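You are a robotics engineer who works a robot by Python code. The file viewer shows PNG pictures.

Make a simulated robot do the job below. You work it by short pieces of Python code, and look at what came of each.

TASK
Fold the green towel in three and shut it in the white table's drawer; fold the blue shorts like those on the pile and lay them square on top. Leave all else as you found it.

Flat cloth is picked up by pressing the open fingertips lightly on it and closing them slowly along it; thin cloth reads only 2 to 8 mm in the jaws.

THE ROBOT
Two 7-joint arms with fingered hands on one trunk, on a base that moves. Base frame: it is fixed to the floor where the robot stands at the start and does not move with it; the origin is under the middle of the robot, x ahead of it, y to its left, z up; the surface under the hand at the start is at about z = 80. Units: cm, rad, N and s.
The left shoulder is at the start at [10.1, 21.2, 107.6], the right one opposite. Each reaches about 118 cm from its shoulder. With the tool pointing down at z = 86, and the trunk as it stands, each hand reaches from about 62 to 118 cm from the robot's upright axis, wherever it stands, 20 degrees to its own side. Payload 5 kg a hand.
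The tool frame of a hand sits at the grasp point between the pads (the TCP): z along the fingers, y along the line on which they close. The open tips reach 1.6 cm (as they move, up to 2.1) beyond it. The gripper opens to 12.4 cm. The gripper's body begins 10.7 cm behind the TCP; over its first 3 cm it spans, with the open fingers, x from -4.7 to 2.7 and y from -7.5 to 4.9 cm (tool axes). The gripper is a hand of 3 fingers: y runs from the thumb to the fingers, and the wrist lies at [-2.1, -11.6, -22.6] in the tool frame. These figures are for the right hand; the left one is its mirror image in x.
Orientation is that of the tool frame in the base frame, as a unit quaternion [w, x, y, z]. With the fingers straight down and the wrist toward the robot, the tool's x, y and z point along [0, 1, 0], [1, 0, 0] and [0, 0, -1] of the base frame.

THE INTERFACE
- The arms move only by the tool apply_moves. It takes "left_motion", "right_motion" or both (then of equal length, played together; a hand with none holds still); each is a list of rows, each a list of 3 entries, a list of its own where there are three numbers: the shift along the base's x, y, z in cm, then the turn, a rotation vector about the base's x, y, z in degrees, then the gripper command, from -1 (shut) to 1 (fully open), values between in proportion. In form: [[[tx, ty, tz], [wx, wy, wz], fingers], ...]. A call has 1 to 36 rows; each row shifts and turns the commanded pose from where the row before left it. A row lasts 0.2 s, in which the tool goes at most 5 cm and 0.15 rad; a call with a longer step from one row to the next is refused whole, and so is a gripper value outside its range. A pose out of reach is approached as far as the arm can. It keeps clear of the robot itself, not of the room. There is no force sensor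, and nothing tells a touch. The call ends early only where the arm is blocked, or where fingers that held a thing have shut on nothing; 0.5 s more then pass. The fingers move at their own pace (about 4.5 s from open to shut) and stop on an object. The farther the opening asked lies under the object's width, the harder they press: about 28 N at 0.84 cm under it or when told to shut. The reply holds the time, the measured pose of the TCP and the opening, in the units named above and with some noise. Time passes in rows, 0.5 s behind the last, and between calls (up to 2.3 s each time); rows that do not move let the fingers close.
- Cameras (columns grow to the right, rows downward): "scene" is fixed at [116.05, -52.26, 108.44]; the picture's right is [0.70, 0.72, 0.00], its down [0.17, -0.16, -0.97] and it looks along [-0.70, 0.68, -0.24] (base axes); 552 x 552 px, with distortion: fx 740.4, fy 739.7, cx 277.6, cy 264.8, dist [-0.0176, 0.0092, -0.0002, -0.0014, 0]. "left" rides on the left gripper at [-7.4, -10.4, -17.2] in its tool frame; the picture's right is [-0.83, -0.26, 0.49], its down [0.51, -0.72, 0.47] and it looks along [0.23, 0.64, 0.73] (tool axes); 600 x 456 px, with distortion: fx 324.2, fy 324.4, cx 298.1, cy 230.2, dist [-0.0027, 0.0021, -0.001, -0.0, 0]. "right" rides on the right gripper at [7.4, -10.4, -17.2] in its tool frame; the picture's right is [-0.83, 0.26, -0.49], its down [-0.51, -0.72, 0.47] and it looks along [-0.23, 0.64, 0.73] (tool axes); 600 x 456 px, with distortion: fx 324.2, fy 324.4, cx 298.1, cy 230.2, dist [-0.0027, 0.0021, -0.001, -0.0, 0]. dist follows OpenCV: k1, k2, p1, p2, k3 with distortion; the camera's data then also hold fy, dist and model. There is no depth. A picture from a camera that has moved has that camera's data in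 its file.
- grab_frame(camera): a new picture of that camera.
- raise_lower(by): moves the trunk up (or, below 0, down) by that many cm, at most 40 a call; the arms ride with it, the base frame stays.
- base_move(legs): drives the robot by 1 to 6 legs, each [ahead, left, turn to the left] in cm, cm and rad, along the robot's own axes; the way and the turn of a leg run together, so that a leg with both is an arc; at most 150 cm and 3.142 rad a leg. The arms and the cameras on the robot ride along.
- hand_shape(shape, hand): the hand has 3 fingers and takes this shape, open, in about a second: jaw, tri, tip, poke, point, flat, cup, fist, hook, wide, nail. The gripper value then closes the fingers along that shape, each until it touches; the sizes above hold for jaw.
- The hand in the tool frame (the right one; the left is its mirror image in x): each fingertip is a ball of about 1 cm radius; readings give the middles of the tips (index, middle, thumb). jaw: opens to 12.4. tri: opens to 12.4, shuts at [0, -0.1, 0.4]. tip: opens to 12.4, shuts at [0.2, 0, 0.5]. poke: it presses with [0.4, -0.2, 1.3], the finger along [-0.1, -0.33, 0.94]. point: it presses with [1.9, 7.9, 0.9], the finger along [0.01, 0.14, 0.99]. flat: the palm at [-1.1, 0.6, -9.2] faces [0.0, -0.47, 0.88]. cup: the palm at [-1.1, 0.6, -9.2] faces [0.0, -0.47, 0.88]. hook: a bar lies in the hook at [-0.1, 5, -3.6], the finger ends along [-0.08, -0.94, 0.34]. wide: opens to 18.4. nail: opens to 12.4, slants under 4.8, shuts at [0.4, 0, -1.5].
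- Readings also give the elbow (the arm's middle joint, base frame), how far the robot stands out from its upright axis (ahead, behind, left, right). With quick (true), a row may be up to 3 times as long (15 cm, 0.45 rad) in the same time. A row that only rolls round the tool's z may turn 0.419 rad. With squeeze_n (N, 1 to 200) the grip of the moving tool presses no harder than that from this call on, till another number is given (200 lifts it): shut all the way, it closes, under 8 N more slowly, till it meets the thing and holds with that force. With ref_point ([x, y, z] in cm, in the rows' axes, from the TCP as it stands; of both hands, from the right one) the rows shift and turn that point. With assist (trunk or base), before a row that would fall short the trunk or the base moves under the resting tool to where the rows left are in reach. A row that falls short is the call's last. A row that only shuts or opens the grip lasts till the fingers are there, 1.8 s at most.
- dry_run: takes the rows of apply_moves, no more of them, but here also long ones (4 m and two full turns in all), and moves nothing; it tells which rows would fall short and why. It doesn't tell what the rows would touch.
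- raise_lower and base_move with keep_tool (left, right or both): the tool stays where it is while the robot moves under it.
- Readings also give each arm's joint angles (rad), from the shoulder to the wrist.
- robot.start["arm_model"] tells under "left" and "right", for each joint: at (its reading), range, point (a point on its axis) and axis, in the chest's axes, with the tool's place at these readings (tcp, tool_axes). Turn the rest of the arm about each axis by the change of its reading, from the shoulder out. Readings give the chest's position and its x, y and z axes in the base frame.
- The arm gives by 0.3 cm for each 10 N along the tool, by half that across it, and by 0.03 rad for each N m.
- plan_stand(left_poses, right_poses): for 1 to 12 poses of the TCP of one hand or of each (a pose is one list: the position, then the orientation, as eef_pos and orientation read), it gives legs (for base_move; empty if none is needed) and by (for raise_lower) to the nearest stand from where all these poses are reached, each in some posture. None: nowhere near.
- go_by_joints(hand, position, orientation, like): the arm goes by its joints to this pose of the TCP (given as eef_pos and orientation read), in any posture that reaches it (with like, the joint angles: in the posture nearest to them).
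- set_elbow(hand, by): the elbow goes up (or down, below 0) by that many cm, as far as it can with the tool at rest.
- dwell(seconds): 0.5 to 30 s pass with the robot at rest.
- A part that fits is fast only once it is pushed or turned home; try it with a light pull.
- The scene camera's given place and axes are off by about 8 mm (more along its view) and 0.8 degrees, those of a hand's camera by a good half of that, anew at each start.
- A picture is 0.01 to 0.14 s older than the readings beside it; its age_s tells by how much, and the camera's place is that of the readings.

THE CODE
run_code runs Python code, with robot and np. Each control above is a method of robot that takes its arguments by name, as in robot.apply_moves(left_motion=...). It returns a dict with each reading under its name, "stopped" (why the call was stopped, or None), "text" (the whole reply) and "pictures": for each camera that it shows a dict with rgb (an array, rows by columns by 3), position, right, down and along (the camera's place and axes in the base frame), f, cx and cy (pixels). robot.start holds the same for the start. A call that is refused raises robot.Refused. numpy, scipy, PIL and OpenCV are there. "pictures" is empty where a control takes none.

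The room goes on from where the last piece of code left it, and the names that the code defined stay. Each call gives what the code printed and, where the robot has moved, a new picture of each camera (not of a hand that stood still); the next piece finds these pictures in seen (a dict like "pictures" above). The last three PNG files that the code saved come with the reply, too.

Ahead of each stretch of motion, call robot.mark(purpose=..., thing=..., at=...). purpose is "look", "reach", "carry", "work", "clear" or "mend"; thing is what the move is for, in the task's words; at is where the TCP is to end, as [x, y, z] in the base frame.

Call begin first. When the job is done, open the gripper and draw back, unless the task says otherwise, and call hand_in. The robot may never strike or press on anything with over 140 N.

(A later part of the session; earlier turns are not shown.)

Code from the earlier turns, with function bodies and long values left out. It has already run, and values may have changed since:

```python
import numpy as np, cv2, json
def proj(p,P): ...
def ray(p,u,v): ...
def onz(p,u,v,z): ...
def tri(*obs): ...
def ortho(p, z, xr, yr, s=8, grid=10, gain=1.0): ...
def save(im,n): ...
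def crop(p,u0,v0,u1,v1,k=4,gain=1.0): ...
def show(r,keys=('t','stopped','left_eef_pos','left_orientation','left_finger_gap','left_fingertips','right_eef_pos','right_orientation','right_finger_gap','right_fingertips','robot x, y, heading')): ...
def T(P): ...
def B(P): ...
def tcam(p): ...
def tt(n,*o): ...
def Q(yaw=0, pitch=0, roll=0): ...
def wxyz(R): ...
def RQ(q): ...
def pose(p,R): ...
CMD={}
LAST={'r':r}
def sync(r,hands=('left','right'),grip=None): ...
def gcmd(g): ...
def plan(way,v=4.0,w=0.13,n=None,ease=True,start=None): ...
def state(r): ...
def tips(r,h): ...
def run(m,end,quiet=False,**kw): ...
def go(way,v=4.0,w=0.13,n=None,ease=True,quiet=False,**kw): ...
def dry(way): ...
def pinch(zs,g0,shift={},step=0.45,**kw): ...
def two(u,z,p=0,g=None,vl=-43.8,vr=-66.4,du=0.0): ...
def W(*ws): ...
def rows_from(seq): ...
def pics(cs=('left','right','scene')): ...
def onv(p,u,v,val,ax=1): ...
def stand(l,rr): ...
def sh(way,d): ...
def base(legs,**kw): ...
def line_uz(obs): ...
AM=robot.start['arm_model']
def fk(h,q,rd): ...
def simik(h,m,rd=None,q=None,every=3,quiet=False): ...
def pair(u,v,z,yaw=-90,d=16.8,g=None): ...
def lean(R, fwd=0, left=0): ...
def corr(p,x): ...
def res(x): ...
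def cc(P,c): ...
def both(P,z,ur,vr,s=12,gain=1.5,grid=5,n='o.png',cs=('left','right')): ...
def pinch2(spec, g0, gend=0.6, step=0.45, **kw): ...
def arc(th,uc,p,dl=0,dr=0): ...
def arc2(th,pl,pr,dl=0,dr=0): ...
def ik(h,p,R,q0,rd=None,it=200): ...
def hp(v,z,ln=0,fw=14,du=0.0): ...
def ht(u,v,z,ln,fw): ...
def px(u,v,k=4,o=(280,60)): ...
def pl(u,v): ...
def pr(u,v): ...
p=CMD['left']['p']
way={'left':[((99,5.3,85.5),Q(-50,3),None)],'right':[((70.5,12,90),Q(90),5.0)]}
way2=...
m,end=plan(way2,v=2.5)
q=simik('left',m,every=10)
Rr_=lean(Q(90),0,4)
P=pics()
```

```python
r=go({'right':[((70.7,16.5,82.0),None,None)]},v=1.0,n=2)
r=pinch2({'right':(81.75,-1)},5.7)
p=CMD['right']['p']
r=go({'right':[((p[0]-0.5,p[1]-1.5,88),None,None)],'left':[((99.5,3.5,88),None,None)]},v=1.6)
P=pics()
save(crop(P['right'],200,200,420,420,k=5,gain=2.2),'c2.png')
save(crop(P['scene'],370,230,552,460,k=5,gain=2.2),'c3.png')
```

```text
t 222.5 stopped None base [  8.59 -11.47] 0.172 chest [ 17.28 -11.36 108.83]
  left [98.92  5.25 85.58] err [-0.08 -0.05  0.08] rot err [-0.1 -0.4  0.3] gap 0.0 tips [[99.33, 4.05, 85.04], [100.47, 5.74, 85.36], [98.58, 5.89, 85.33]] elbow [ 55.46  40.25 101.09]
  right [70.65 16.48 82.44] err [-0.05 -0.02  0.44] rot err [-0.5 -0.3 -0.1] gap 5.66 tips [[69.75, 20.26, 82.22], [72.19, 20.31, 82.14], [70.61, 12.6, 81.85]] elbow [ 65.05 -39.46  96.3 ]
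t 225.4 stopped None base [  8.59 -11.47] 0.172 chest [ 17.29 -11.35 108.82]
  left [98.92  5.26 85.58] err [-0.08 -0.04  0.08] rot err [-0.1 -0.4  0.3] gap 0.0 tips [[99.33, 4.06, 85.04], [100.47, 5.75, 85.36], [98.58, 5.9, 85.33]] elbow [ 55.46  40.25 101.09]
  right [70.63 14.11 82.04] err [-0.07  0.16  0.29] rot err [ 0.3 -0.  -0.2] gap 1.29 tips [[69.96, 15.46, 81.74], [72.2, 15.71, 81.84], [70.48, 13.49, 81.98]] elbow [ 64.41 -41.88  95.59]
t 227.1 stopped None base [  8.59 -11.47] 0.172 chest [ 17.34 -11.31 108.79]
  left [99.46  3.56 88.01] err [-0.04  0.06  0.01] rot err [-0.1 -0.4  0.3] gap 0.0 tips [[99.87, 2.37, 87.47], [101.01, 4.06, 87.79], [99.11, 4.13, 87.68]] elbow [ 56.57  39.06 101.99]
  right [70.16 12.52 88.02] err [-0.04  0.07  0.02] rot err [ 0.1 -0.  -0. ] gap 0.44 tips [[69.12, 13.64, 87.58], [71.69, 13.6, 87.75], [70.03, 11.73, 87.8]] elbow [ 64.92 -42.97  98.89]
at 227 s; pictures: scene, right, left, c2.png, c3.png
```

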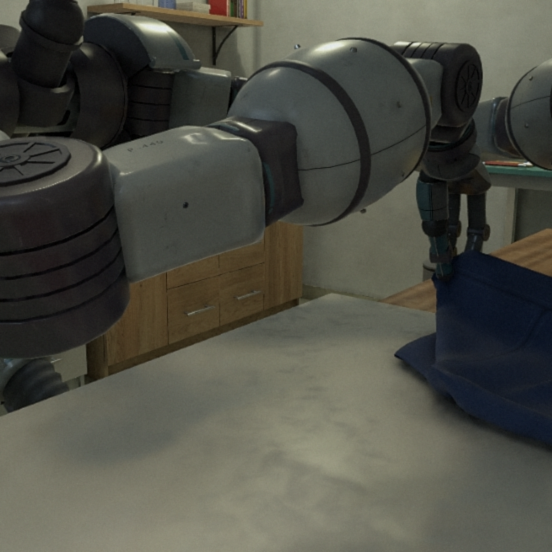

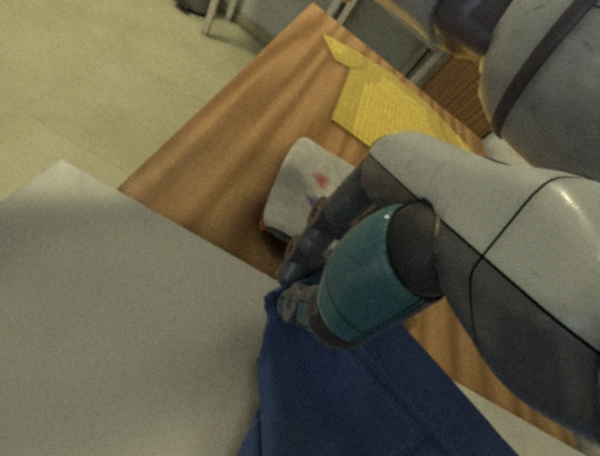

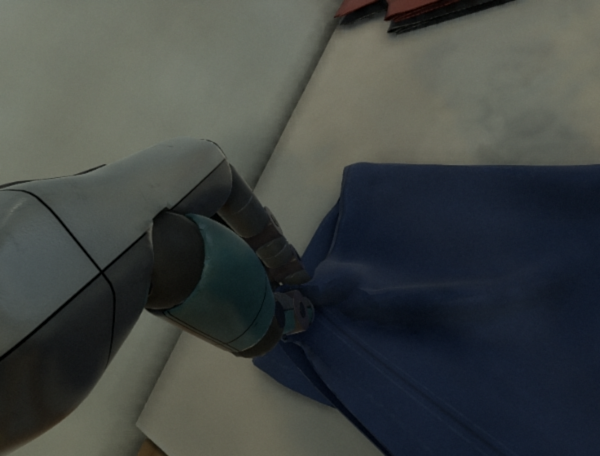

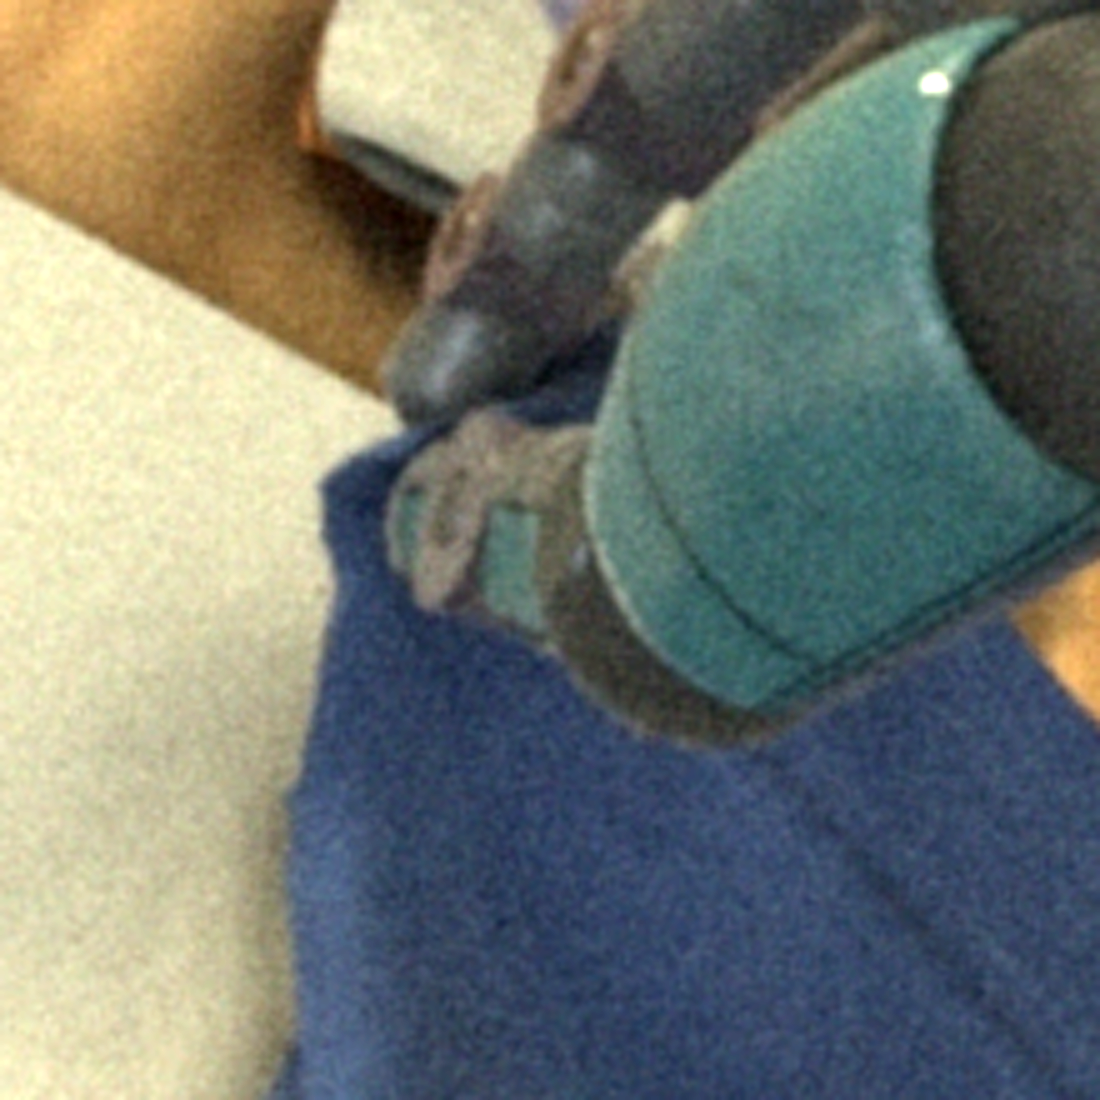

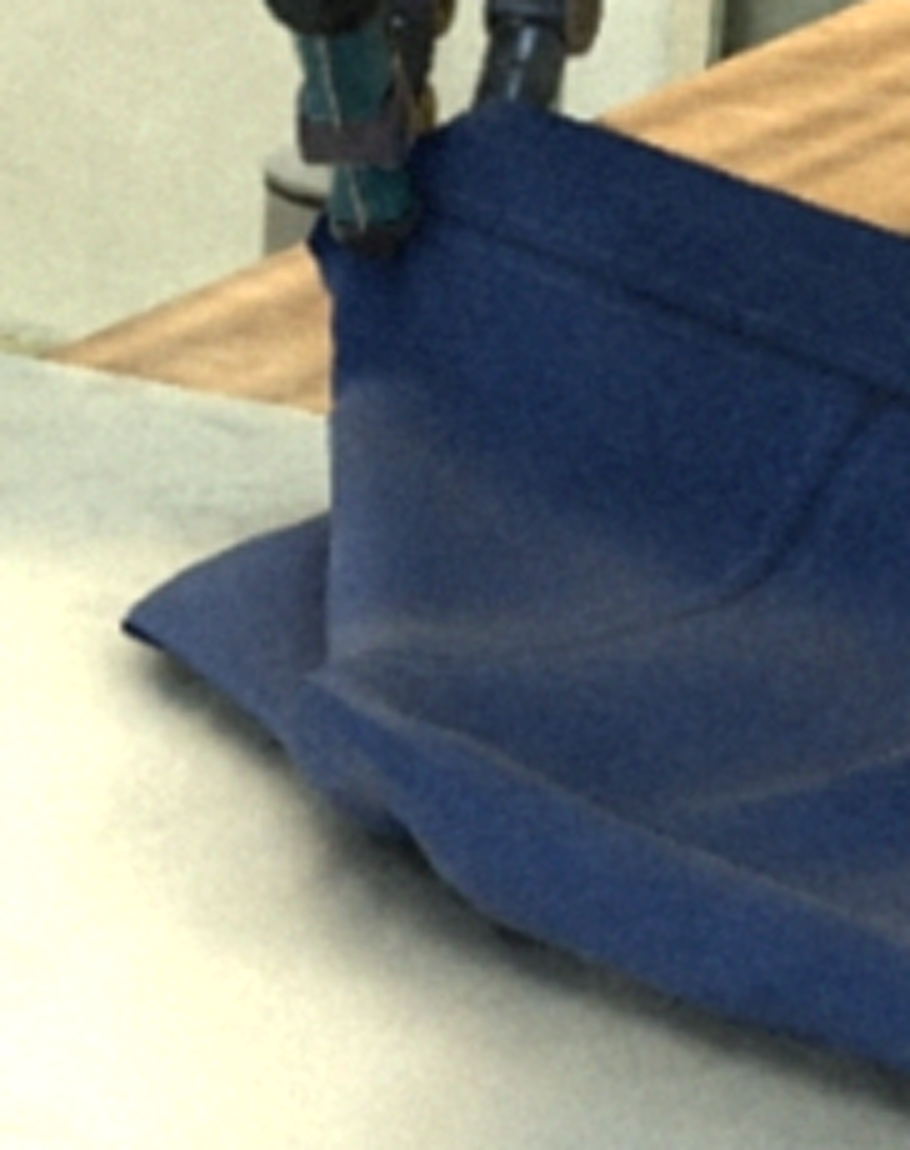

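```python
def flipway(yl,ll):
    return {'left':[((99,-3,96),Q(-35,3),None),((98.3,-12,100),lean(Q(-15,0),0,ll*0.3),None),((97.5,-22,96.5),lean(Q(yl*0.5,0),0,ll*0.6),None),((96.8,-29.3,89),lean(Q(yl,0),0,ll),None),((96.5,-31.8,84.5),None,None)],
     'right':[((69.6,3,97),Q(90),None),((68.6,-10,101.5),Q(90),None),((67.6,-22,98),lean(Q(90),0,4),None),((66.9,-31,89.5),lean(Q(90),0,8),None),((66.6,-33.8,84.5),None,None)]}
for yl,ll in ((0,0),(15,10),(25,15)):
    m,end=plan(flipway(yl,ll),v=3.0); print(yl,ll,len(m['left_motion']),robot.dry_run(**m)['text'][:400])
    for h in('left','right'):
        q=simik(h,m,quiet=True); print(h,q.round(2),fk(h,q,LAST['r'])[2][[3,4,5]].round(0).tolist())
print(AM['left']['range'],AM['right']['range'])
```

```text
0 0 24 every row is in reach
left fingertips at the last pose, as now bent (base frame): [[101.7, -15.1, 83.9], [100.8, -13.4, 84.2], [99.8, -15.0, 84.3]]
right fingertips at the last pose, as now bent (base frame): [[70.1, -21.1, 84.2], [72.8, -20.5, 84.3], [71.4, -22.7, 84.2]]
left [ 2.16  0.09 -1.51  1.33  0.89 -1.41  1.28] [[67.0, 11.0, 105.0], [75.0, -1.0, 106.0], [85.0, -30.0, 107.0]]
right [ 1.65  1.25 -0.98  2.1   2.03 -1.15 -0.87] [[35.0, -77.0, 100.0], [48.0, -69.0, 101.0], [69.0, -48.0, 105.0]]
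15 10 24 every row is in reach
left fingertips at the last pose, as now bent (base frame): [[101.7, -14.7, 83.9], [100.4, -13.3, 84.5], [99.8, -15.1, 84.3]]
right fingertips at the last pose, as now bent (base frame): [[70.1, -21.1, 84.2], [72.8, -20.5, 84.3], [71.4, -22.7, 84.2]]
left [ 2.21 -0.05 -1.59  1.18  0.87 -1.64  1.42] [[67.0, 4.0, 107.0], [75.0, -8.0, 107.0], [85.0, -37.0, 106.0]]
right [ 1.65  1.25 -0.98  2.1   2.03 -1.15 -0.87] [[35.0, -77.0, 100.0], [48.0, -69.0, 101.0], [69.0, -48.0, 105.0]]
25 15 24 every row is in reach
left fingertips at the last pose, as now bent (base frame): [[101.7, -14.4, 84.0], [100.1, -13.3, 84.7], [99.8, -15.2, 84.3]]
right fingertips at the last pose, as now bent (base frame): [[70.1, -21.1, 84.2], [72.8, -20.5, 84.3], [71.4, -22.7, 84.2]]
left [ 2.22 -0.15 -1.63  1.06  0.85 -1.76  1.5 ] [[66.0, -1.0, 108.0], [74.0, -13.0, 107.0], [85.0, -41.0, 105.0]]
right [ 1.65  1.25 -0.98  2.1   2.03 -1.15 -0.87] [[35.0, -77.0, 100.0], [48.0, -69.0, 101.0], [69.0, -48.0, 105.0]]
[[-1.15192, 2.96706], [-0.40143, 2.56563], [-2.56563, 2.56563], [0.03491, 2.51327], [-2.86234, 2.86234], [-2.00713, 2.00713], [-3.00197, 3.00197]] [[-1.15192, 2.96706], [-0.40143, 2.56563], [-2.56563, 2.56563], [0.03491, 2.51327], [-2.86234, 2.86234], [-2.00713, 2.00713], [-3.00197, 3.00197]]
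at 227 s; pictures: scene
```

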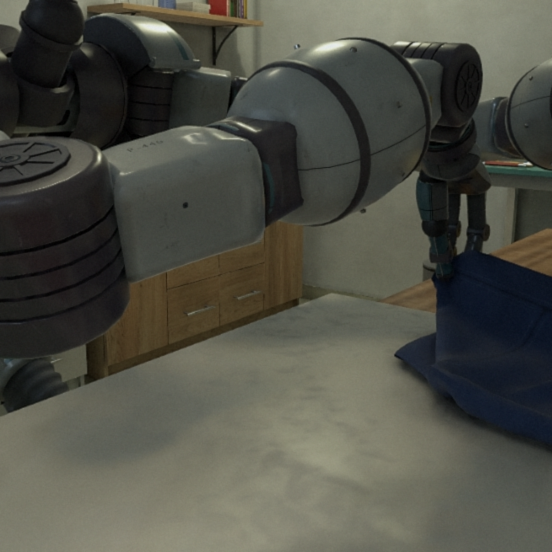

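```python
robot.mark(purpose='mend',thing='blue shorts',at=[float(x) for x in B(np.array([96.5,-31.8,84.5]))])
m,end=plan(flipway(15,10),v=3.0)
r=run(m,end)
P=pics()
both(P,81,(50,115),(-45,22),s=10,gain=2.0,n='o.png')
```

```text
t 232.6 stopped None base [  8.59 -11.46] 0.172 chest [ 17.34 -11.34 108.79]
  left [ 96.52 -31.8   84.56] err [ 0.02 -0.    0.06] rot err [ 0.3 -0.1 -0.1] gap 0.0 tips [[97.77, -31.82, 83.99], [96.78, -30.12, 84.59], [95.83, -31.83, 84.26]] elbow [ 66.49   3.64 107.8 ]
  right [ 66.58 -33.8   84.51] err [-0.02  0.    0.01] rot err [-0.2 -0.2 -0.2] gap 0.0 tips [[66.12, -33.18, 84.24], [68.21, -32.24, 84.12], [67.62, -34.26, 84.31]] elbow [ 35.22 -76.91  99.61]
at 233 s; pictures: scene, right, left, o.png
```

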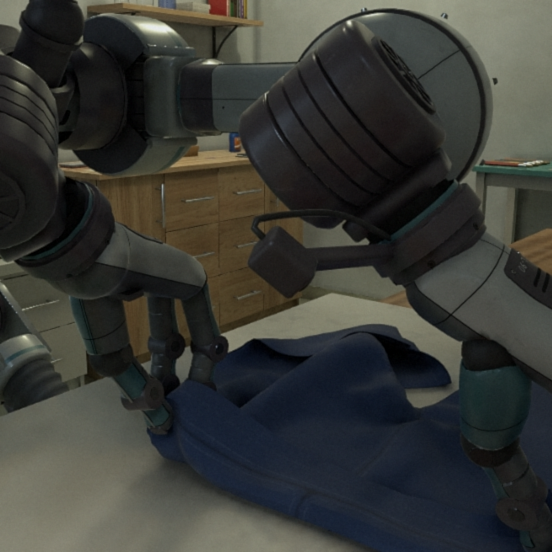

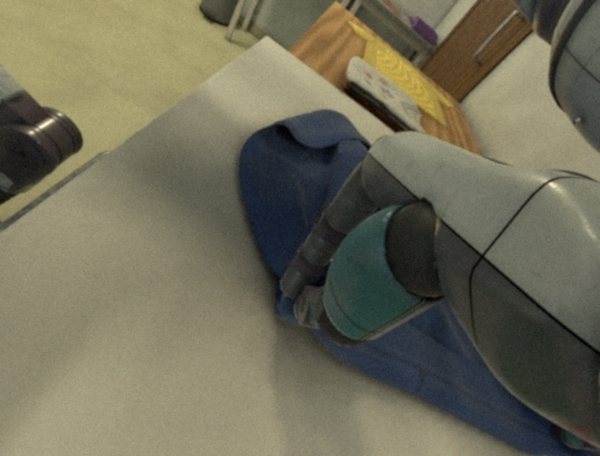

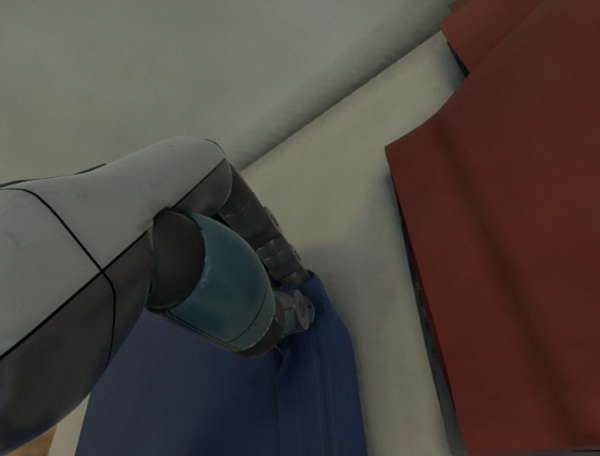

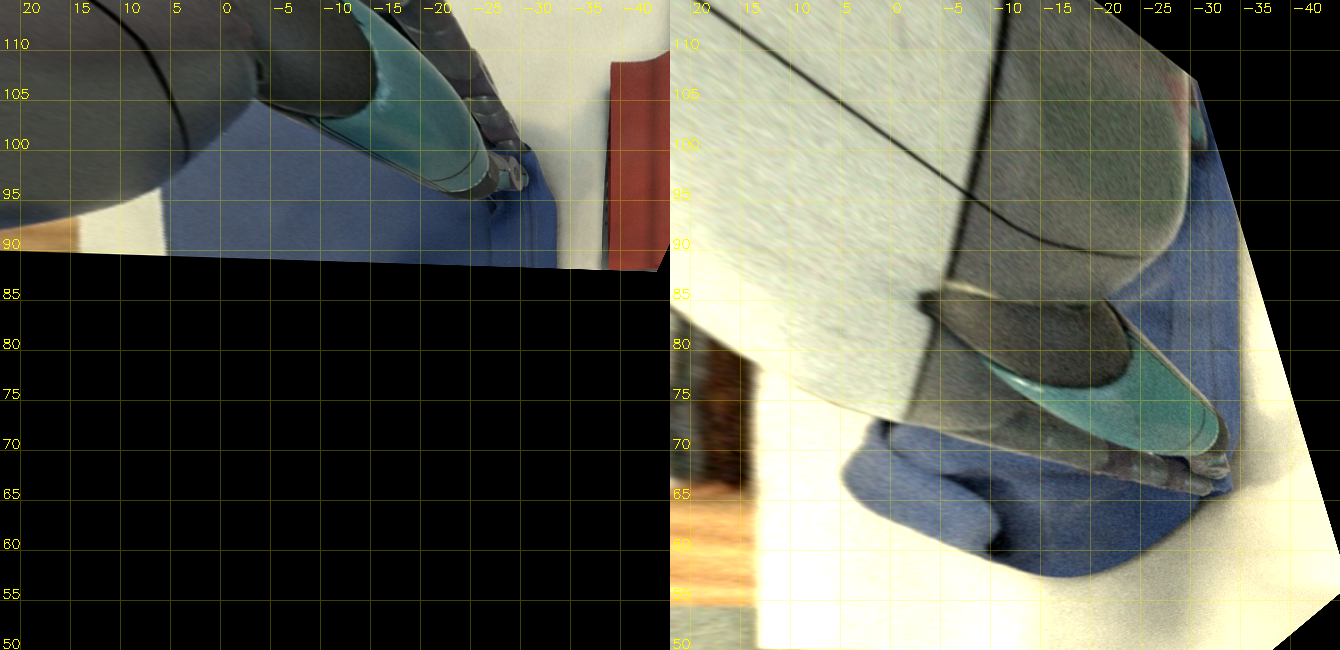

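```python
way={'left':[((96.5,-34.5,84.8),lean(Q(20,0),0,16),None),((96.5,-36.6,83.6),lean(Q(25,0),0,22),None)],
     'right':[((66.4,-35.8,84.8),lean(Q(90),0,22),None),((66.3,-37.6,83.6),lean(Q(90),0,35),None)]}
m,end=plan(way,v=1.5); print(len(m['left_motion']),robot.dry_run(**m)['text'][:400])
for h in('left','right'):
    q=simik(h,m,quiet=True); print(h,q.round(2),fk(h,q,LAST['r'])[2][[3,4,5]].round(0).tolist())
```

```text
6 every row is in reach
left fingertips at the last pose, as now bent (base frame): [[102.4, -19.2, 83.1], [101.0, -18.0, 84.0], [100.6, -19.9, 83.4]]
right fingertips at the last pose, as now bent (base frame): [[71.1, -25.1, 83.6], [73.0, -23.9, 84.0], [72.8, -25.9, 83.2]]
left [ 2.21 -0.35 -1.71  0.78  0.84 -1.75  1.4 ] [[63.0, -10.0, 107.0], [72.0, -21.0, 106.0], [85.0, -48.0, 103.0]]
right [ 1.36  1.38 -0.88  1.95  2.63 -1.04 -1.49] [[28.0, -79.0, 100.0], [42.0, -75.0, 98.0], [68.0, -60.0, 96.0]]
at 233 s; pictures: scene
```

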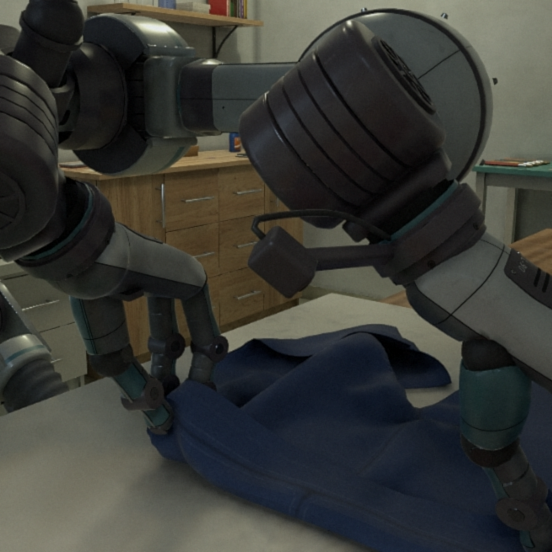

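```python
robot.mark(purpose='mend',thing='blue shorts',at=[float(x) for x in B(np.array([96.5,-36.6,83.6]))])
r=go(way,v=1.5,n=8)
P=pics()
save(crop(P['left'],200,200,460,456,k=4,gain=2.2),'c1.png')
save(crop(P['right'],200,200,600,456,k=3,gain=2.2),'c2.png')
```

```text
t 234.7 stopped None base [  8.59 -11.46] 0.172 chest [ 17.34 -11.31 108.81]
  left [ 96.44 -36.57  83.68] err [-0.06  0.03  0.08] rot err [-0.3 -0.1 -0. ] gap 0.0 tips [[97.7, -36.27, 83.2], [96.41, -34.91, 84.05], [95.78, -36.64, 83.34]] elbow [ 62.91  -9.45 107.1 ]
  right [ 66.24 -37.57  83.63] err [-0.06  0.03  0.03] rot err [-0.2 -0.  -0.1] gap 0.0 tips [[65.78, -36.9, 83.67], [67.9, -36.07, 83.96], [67.28, -37.9, 83.24]] elbow [ 28.57 -78.93 100.12]
at 235 s; pictures: scene, right, left, c1.png, c2.png
```

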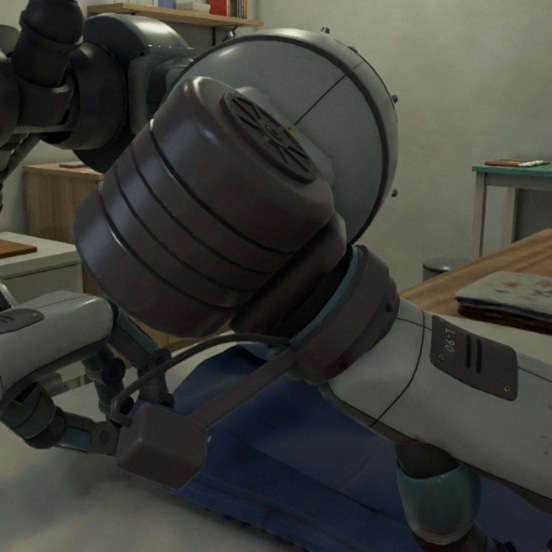

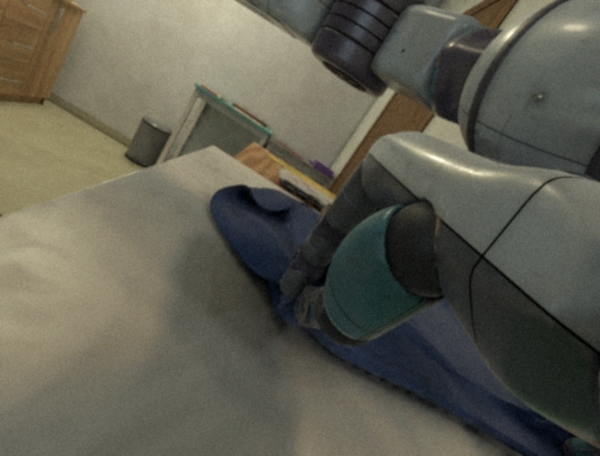

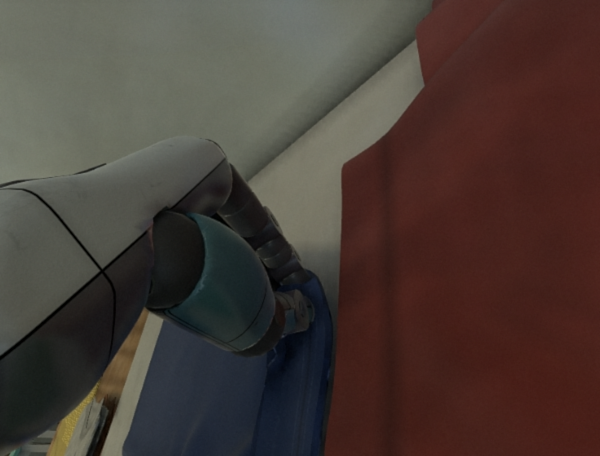

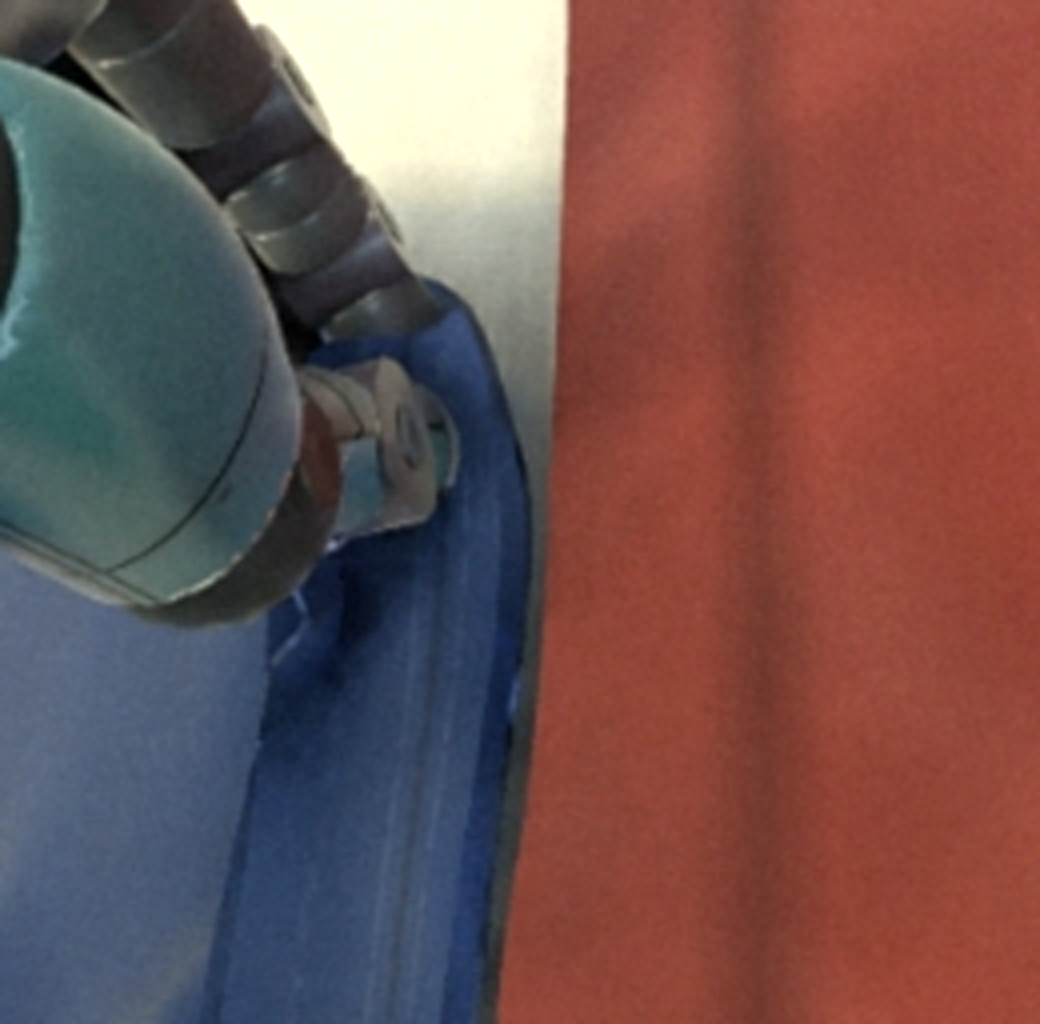

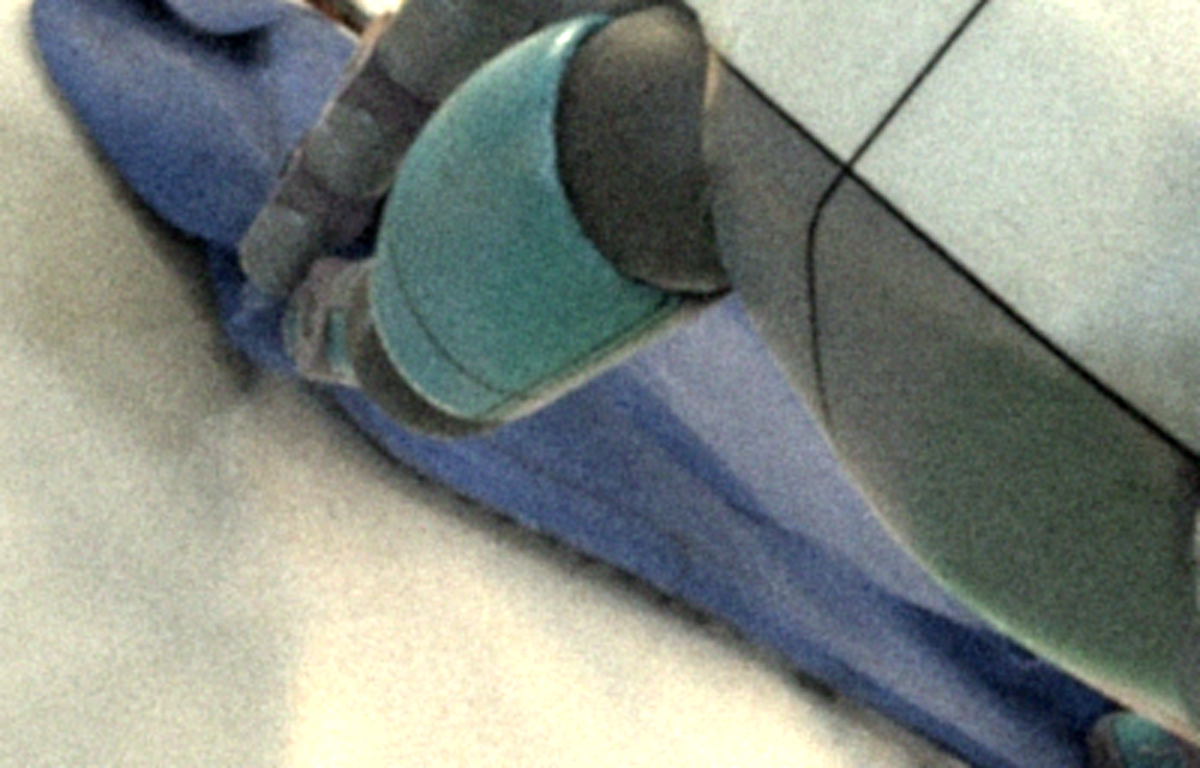

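```python
both(P,80.3,(50,115),(-45,22),s=10,gain=2.0,n='o.png')
L=cc(P,'left');Rr=cc(P,'right');S=cc(P,'scene')
for nm,q in dict(hem1=(163,322),hem2=(122,455),edge1=(150,316),edge2=(102,455),bandedge=(252,450),fold=(320,450),fold2=(332,330),pile=(340,300)).items():
    print(nm,[onz(L,*q,z).round(1).tolist() for z in (80.1,81.2,82.2,83.2)])
save(crop(P['scene'],60,330,552,552,k=3,gain=2.2),'c3.png')
```

```text
hem1 [[101.3, 4.9, 80.1], [100.5, 0.8, 81.2], [99.8, -3.0, 82.2], [99.1, -6.7, 83.2]]
hem2 [[82.8, 4.4, 80.1], [83.3, 0.4, 81.2], [83.8, -3.3, 82.2], [84.3, -7.0, 83.2]]
edge1 [[103.8, 15.0, 80.1], [102.8, 10.2, 81.2], [102.0, 5.8, 82.2], [101.1, 1.5, 83.2]]
edge2 [[81.2, 15.7, 80.1], [81.9, 10.8, 81.2], [82.4, 6.4, 82.2], [83.0, 2.0, 83.2]]
bandedge [[87.6, -28.7, 80.1], [87.8, -30.4, 81.2], [88.0, -32.0, 82.2], [88.1, -33.6, 83.2]]
fold [[88.6, -36.1, 80.1], [88.7, -37.3, 81.2], [88.8, -38.4, 82.2], [88.9, -39.5, 83.2]]
fold2 [[95.5, -36.5, 80.1], [95.1, -37.7, 81.2], [94.8, -38.8, 82.2], [94.5, -39.8, 83.2]]
pile [[97.5, -37.2, 80.1], [97.0, -38.3, 81.2], [96.5, -39.3, 82.2], [96.1, -40.3, 83.2]]
at 235 s; pictures: o.png, c3.png
```

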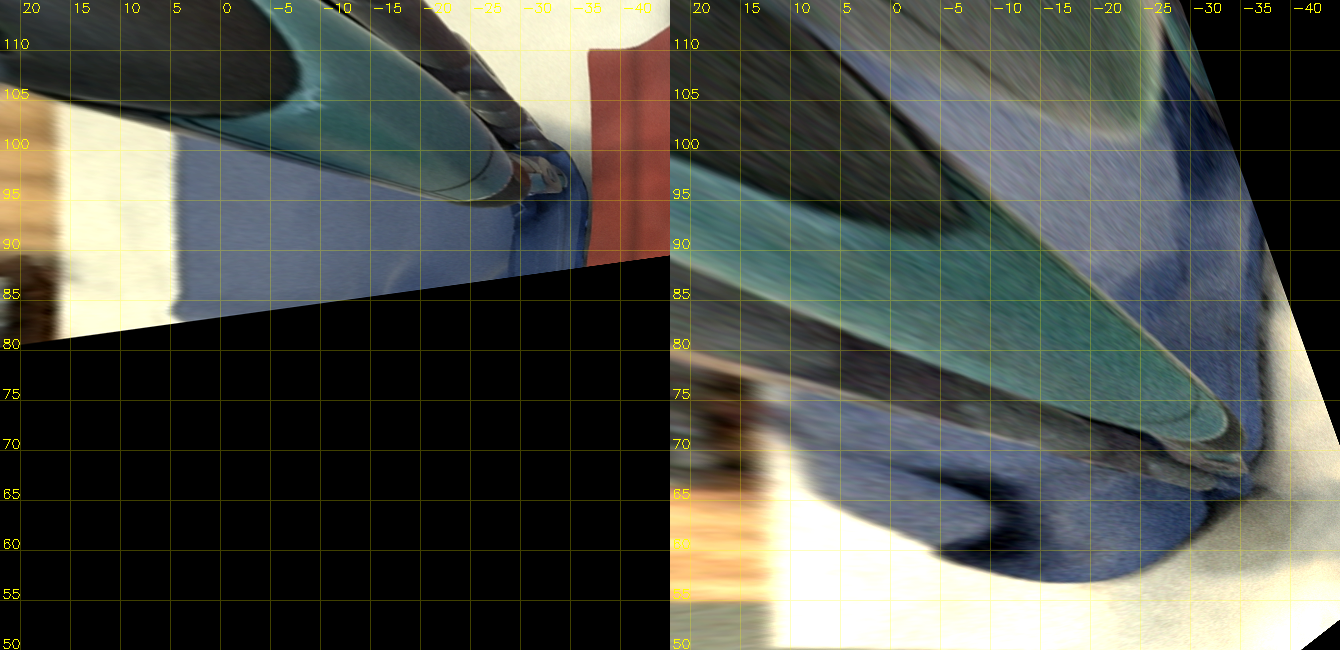

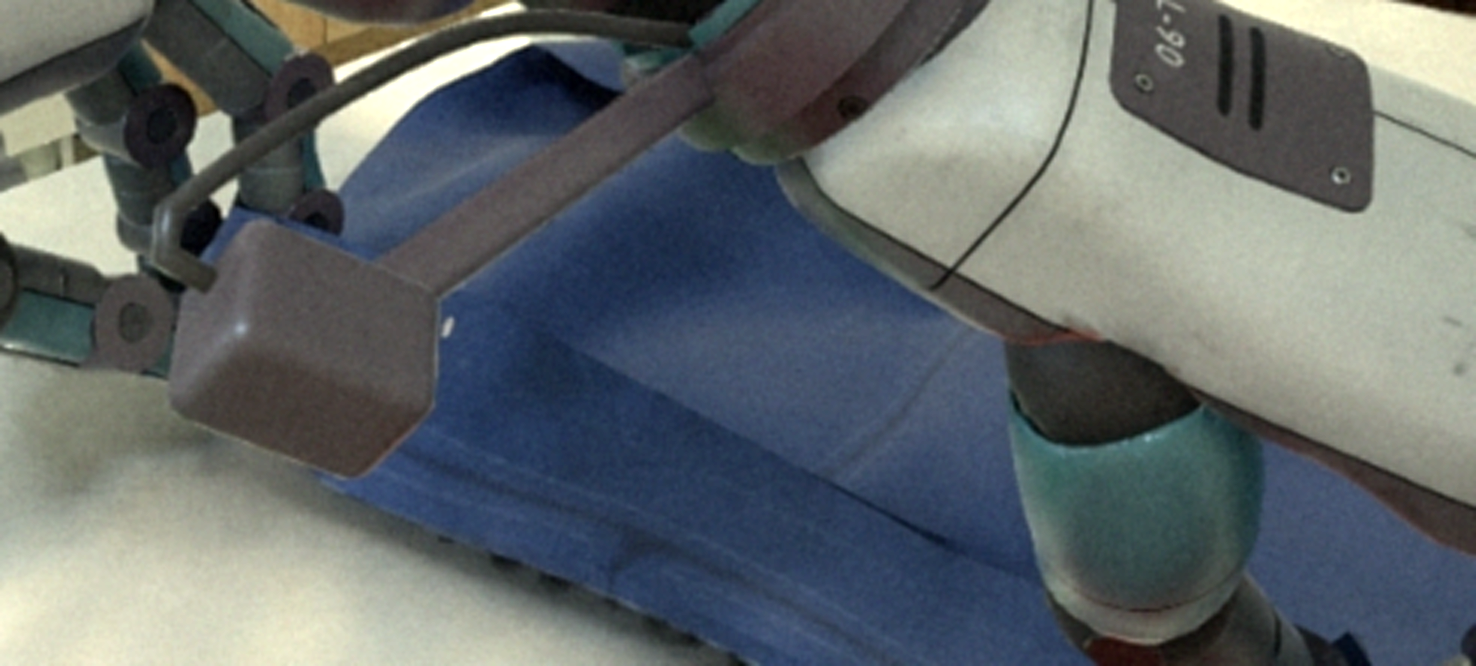

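```python
R0=CMD['left']['R']
seq={'left':[((96.5,-36.6,83.5),R0,2.0),((96.5,-36.6,83.5),R0,3.5),((96.5,-36.6,83.6),R0,4.5),((96.5,-36.6,83.9),R0,4.5),((96.5,-36.6,84.3),R0,4.5)]}
robot.mark(purpose='mend',thing='blue shorts',at=[float(x) for x in B(np.array([95,-28,92.]))])
r=run(*rows_from(seq),quiet=True)
r=go({'left':[((96.3,-36.3,88),None,4.5),((95,-27,93),Q(-50,0),4.5)]},v=3)
P=pics()
both(P,81,(55,112),(-48,10),s=11,gain=2.0,n='o.png')
```

```text
t 240.4 stopped None base [  8.59 -11.46] 0.172 chest [ 17.32 -11.32 108.89]
  left [ 95.01 -27.05  93.03] err [ 0.01 -0.05  0.03] rot err [ 0.  -0.1  0.2] gap 4.35 tips [[96.51, -30.01, 92.52], [98.3, -28.5, 92.47], [92.91, -24.6, 92.52]] elbow [ 65.83  19.91 106.98]
  right [ 66.25 -37.56  83.63] err [-0.05  0.04  0.03] rot err [-0.2  0.   0.1] gap 0.0 tips [[65.79, -36.89, 83.67], [67.91, -36.05, 83.95], [67.29, -37.88, 83.23]] elbow [ 28.58 -78.91 100.19]
at 240 s; pictures: scene, left, o.png
```

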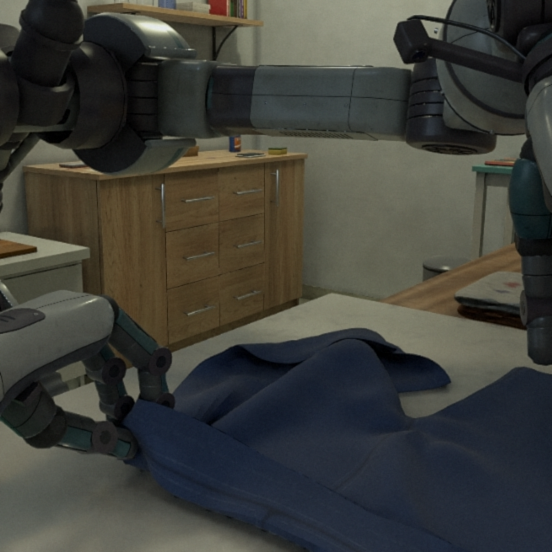

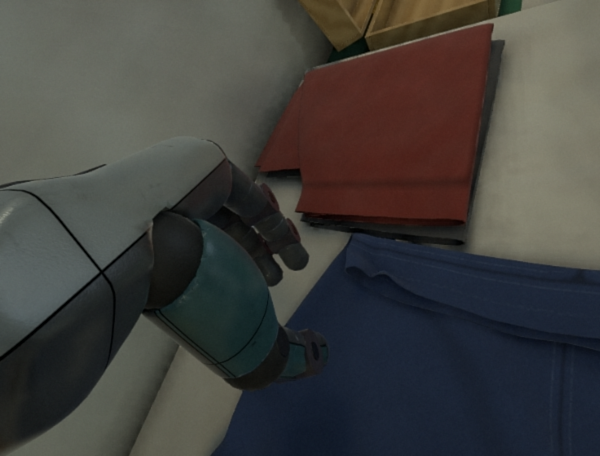

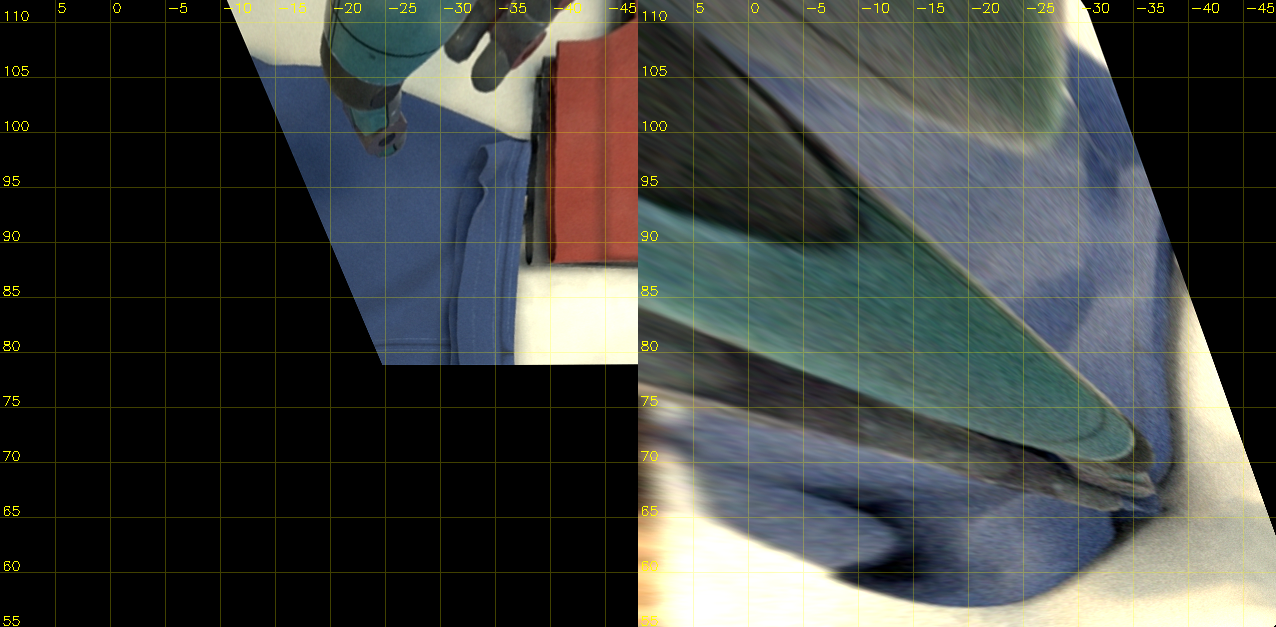

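```python
way={'left':[((91,-27,88),Q(-15),11),((89.7,-27.3,84.5),Q(0),11),((89.6,-27.5,82.5),None,11)],
     'right':[((66.3,-38.3,83.4),lean(Q(90),0,26),4),((66.3,-39,83.1),lean(Q(90),0,15),4),((66.3,-39.3,82.8),lean(Q(90),0,8),4)]}
push={'left':[((89.6,-34.5,82.5),None,None),((89.6,-37.3,83.6),None,None),((89.6,-39.5,85.3),None,None),((89.6,-44,85.5),None,None),((89.6,-45,89),None,None)],
      'right':[((66.3,-42,82.6),lean(Q(90),0,4),None),((66.3,-44,82.6),None,None),((66.3,-46,82.6),None,None),((66.3,-48.5,82.8),None,None),((66.3,-49.5,87),None,None)]}
w2={h:way[h]+push[h] for h in way}
m,end=plan(w2,v=2.5); print(len(m['left_motion']),robot.dry_run(**m)['text'][:400])
for h in('left','right'):
    q=simik(h,m,quiet=True); print(h,q.round(2),fk(h,q,LAST['r'])[2][[3,4,5]].round(0).tolist())
robot.mark(purpose='mend',thing='blue shorts',at=[float(x) for x in B(np.array([89.6,-27.5,82.5]))])
r=go(way,v=2.5,n=13)
P=pics()
save(crop(P['scene'],60,330,552,552,k=3,gain=2.2),'c3.png')
```

```text
21 every row is in reach
left fingertips at the last pose, as now bent (base frame): [[99.2, -29.4, 88.5], [98.8, -27.0, 88.5], [92.7, -29.7, 88.6]]
right fingertips at the last pose, as now bent (base frame): [[73.1, -36.9, 86.6], [75.2, -35.7, 86.5], [74.8, -37.8, 86.9]]
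left [ 2.21 -0.14 -1.48  1.23  0.9  -1.52  1.36] [[66.0, -1.0, 108.0], [72.0, -14.0, 109.0], [78.0, -43.0, 111.0]]
right [ 1.62  1.44 -0.9   1.94  2.17 -1.34 -1.13] [[28.0, -80.0, 104.0], [42.0, -76.0, 106.0], [68.0, -63.0, 109.0]]
t 243.6 stopped None base [  8.59 -11.47] 0.172 chest [ 17.33 -11.3  108.86]
  left [ 89.57 -27.53  82.51] err [-0.03 -0.03  0.01] rot err [-0.1 -0.2 -0.1] gap 11.07 tips [[96.09, -28.42, 82.05], [95.94, -25.93, 82.02], [82.98, -27.51, 82.06]] elbow [ 66.22  17.39 104.2 ]
  right [ 66.27 -39.16  82.92] err [-0.03  0.14  0.12] rot err [-0.1 -0.1 -0.1] gap 4.05 tips [[65.37, -36.11, 82.81], [67.9, -36.2, 82.95], [66.24, -42.22, 82.09]] elbow [ 31.53 -78.3  100.99]
at 244 s; pictures: scene, right, left, c3.png
```

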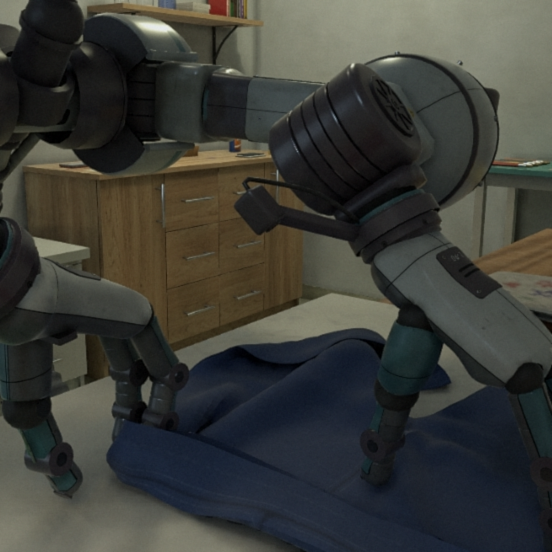

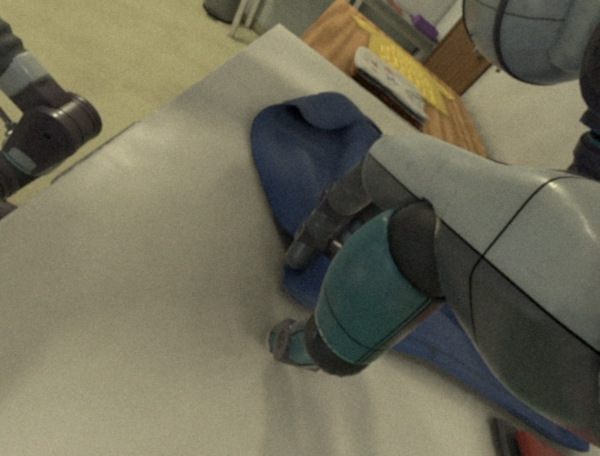

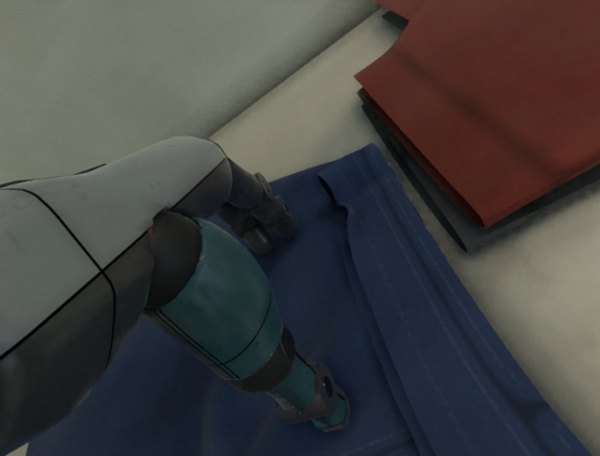

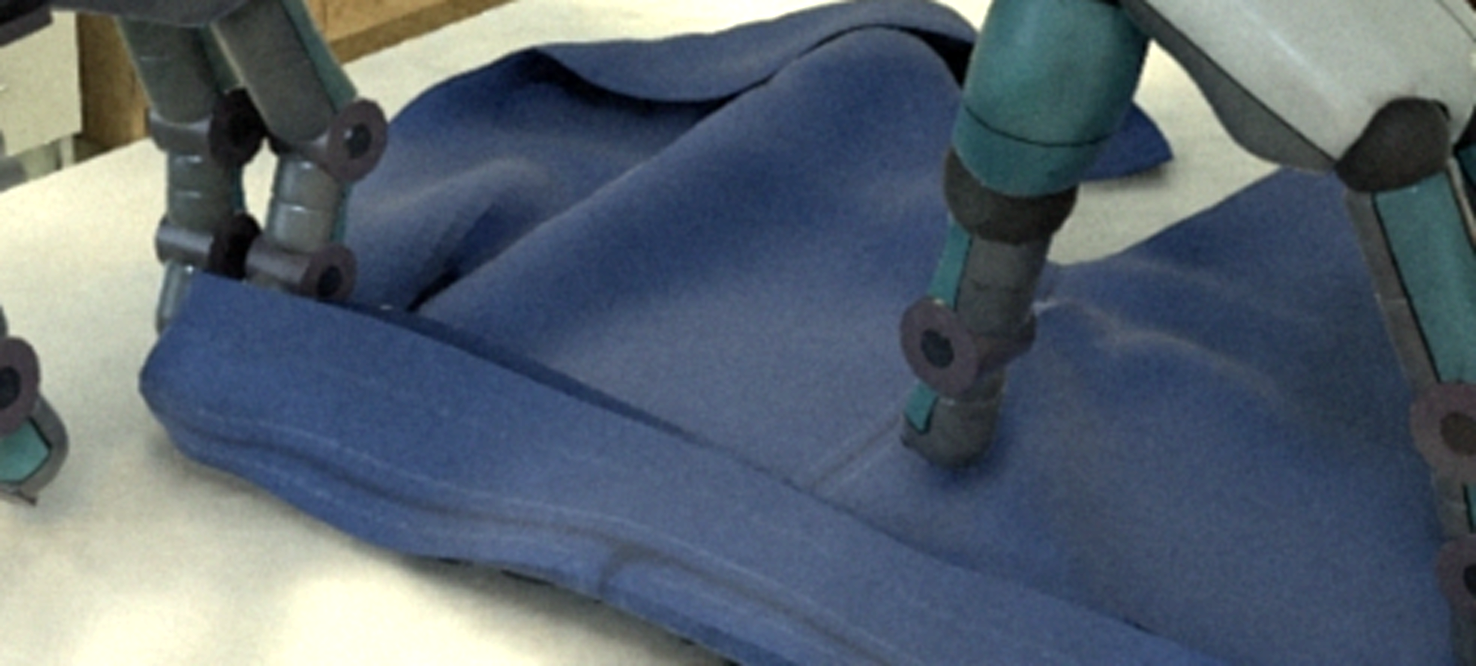

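```python
robot.mark(purpose='mend',thing='blue shorts',at=[float(x) for x in B(np.array([89.6,-36,82.7]))])
r=go({'left':[((89.6,-30,82.25),None,None),((89.6,-34.5,82.3),None,None),((89.6,-36,82.7),None,None)],
      'right':[((67.3,-40,82.7),lean(Q(90),0,5),None),((67.6,-42.8,82.6),None,None),((67.6,-44,82.6),None,None)]},v=1.3)
P=pics()
save(crop(P['scene'],0,330,552,552,k=2.5,gain=2.2),'c3.png')
save(crop(P['left'],200,120,560,456,k=3,gain=2.2),'c1.png')
```

```text
t 246.9 stopped None base [  8.59 -11.47] 0.172 chest [ 17.32 -11.31 108.88]
  left [ 89.57 -36.07  82.78] err [-0.03 -0.07  0.08] rot err [-0.  -0.2 -0.1] gap 11.02 tips [[96.03, -37.02, 82.29], [95.93, -34.48, 82.29], [82.98, -36.06, 82.34]] elbow [ 66.8    8.96 104.67]
  right [ 67.6  -43.97  82.61] err [0.   0.03 0.01] rot err [ 0.2  0.  -0.3] gap 4.1 tips [[66.71, -40.93, 82.35], [69.18, -40.91, 82.43], [67.57, -47.06, 81.93]] elbow [ 30.77 -78.58 101.6 ]
at 247 s; pictures: scene, right, left, c3.png, c1.png
```

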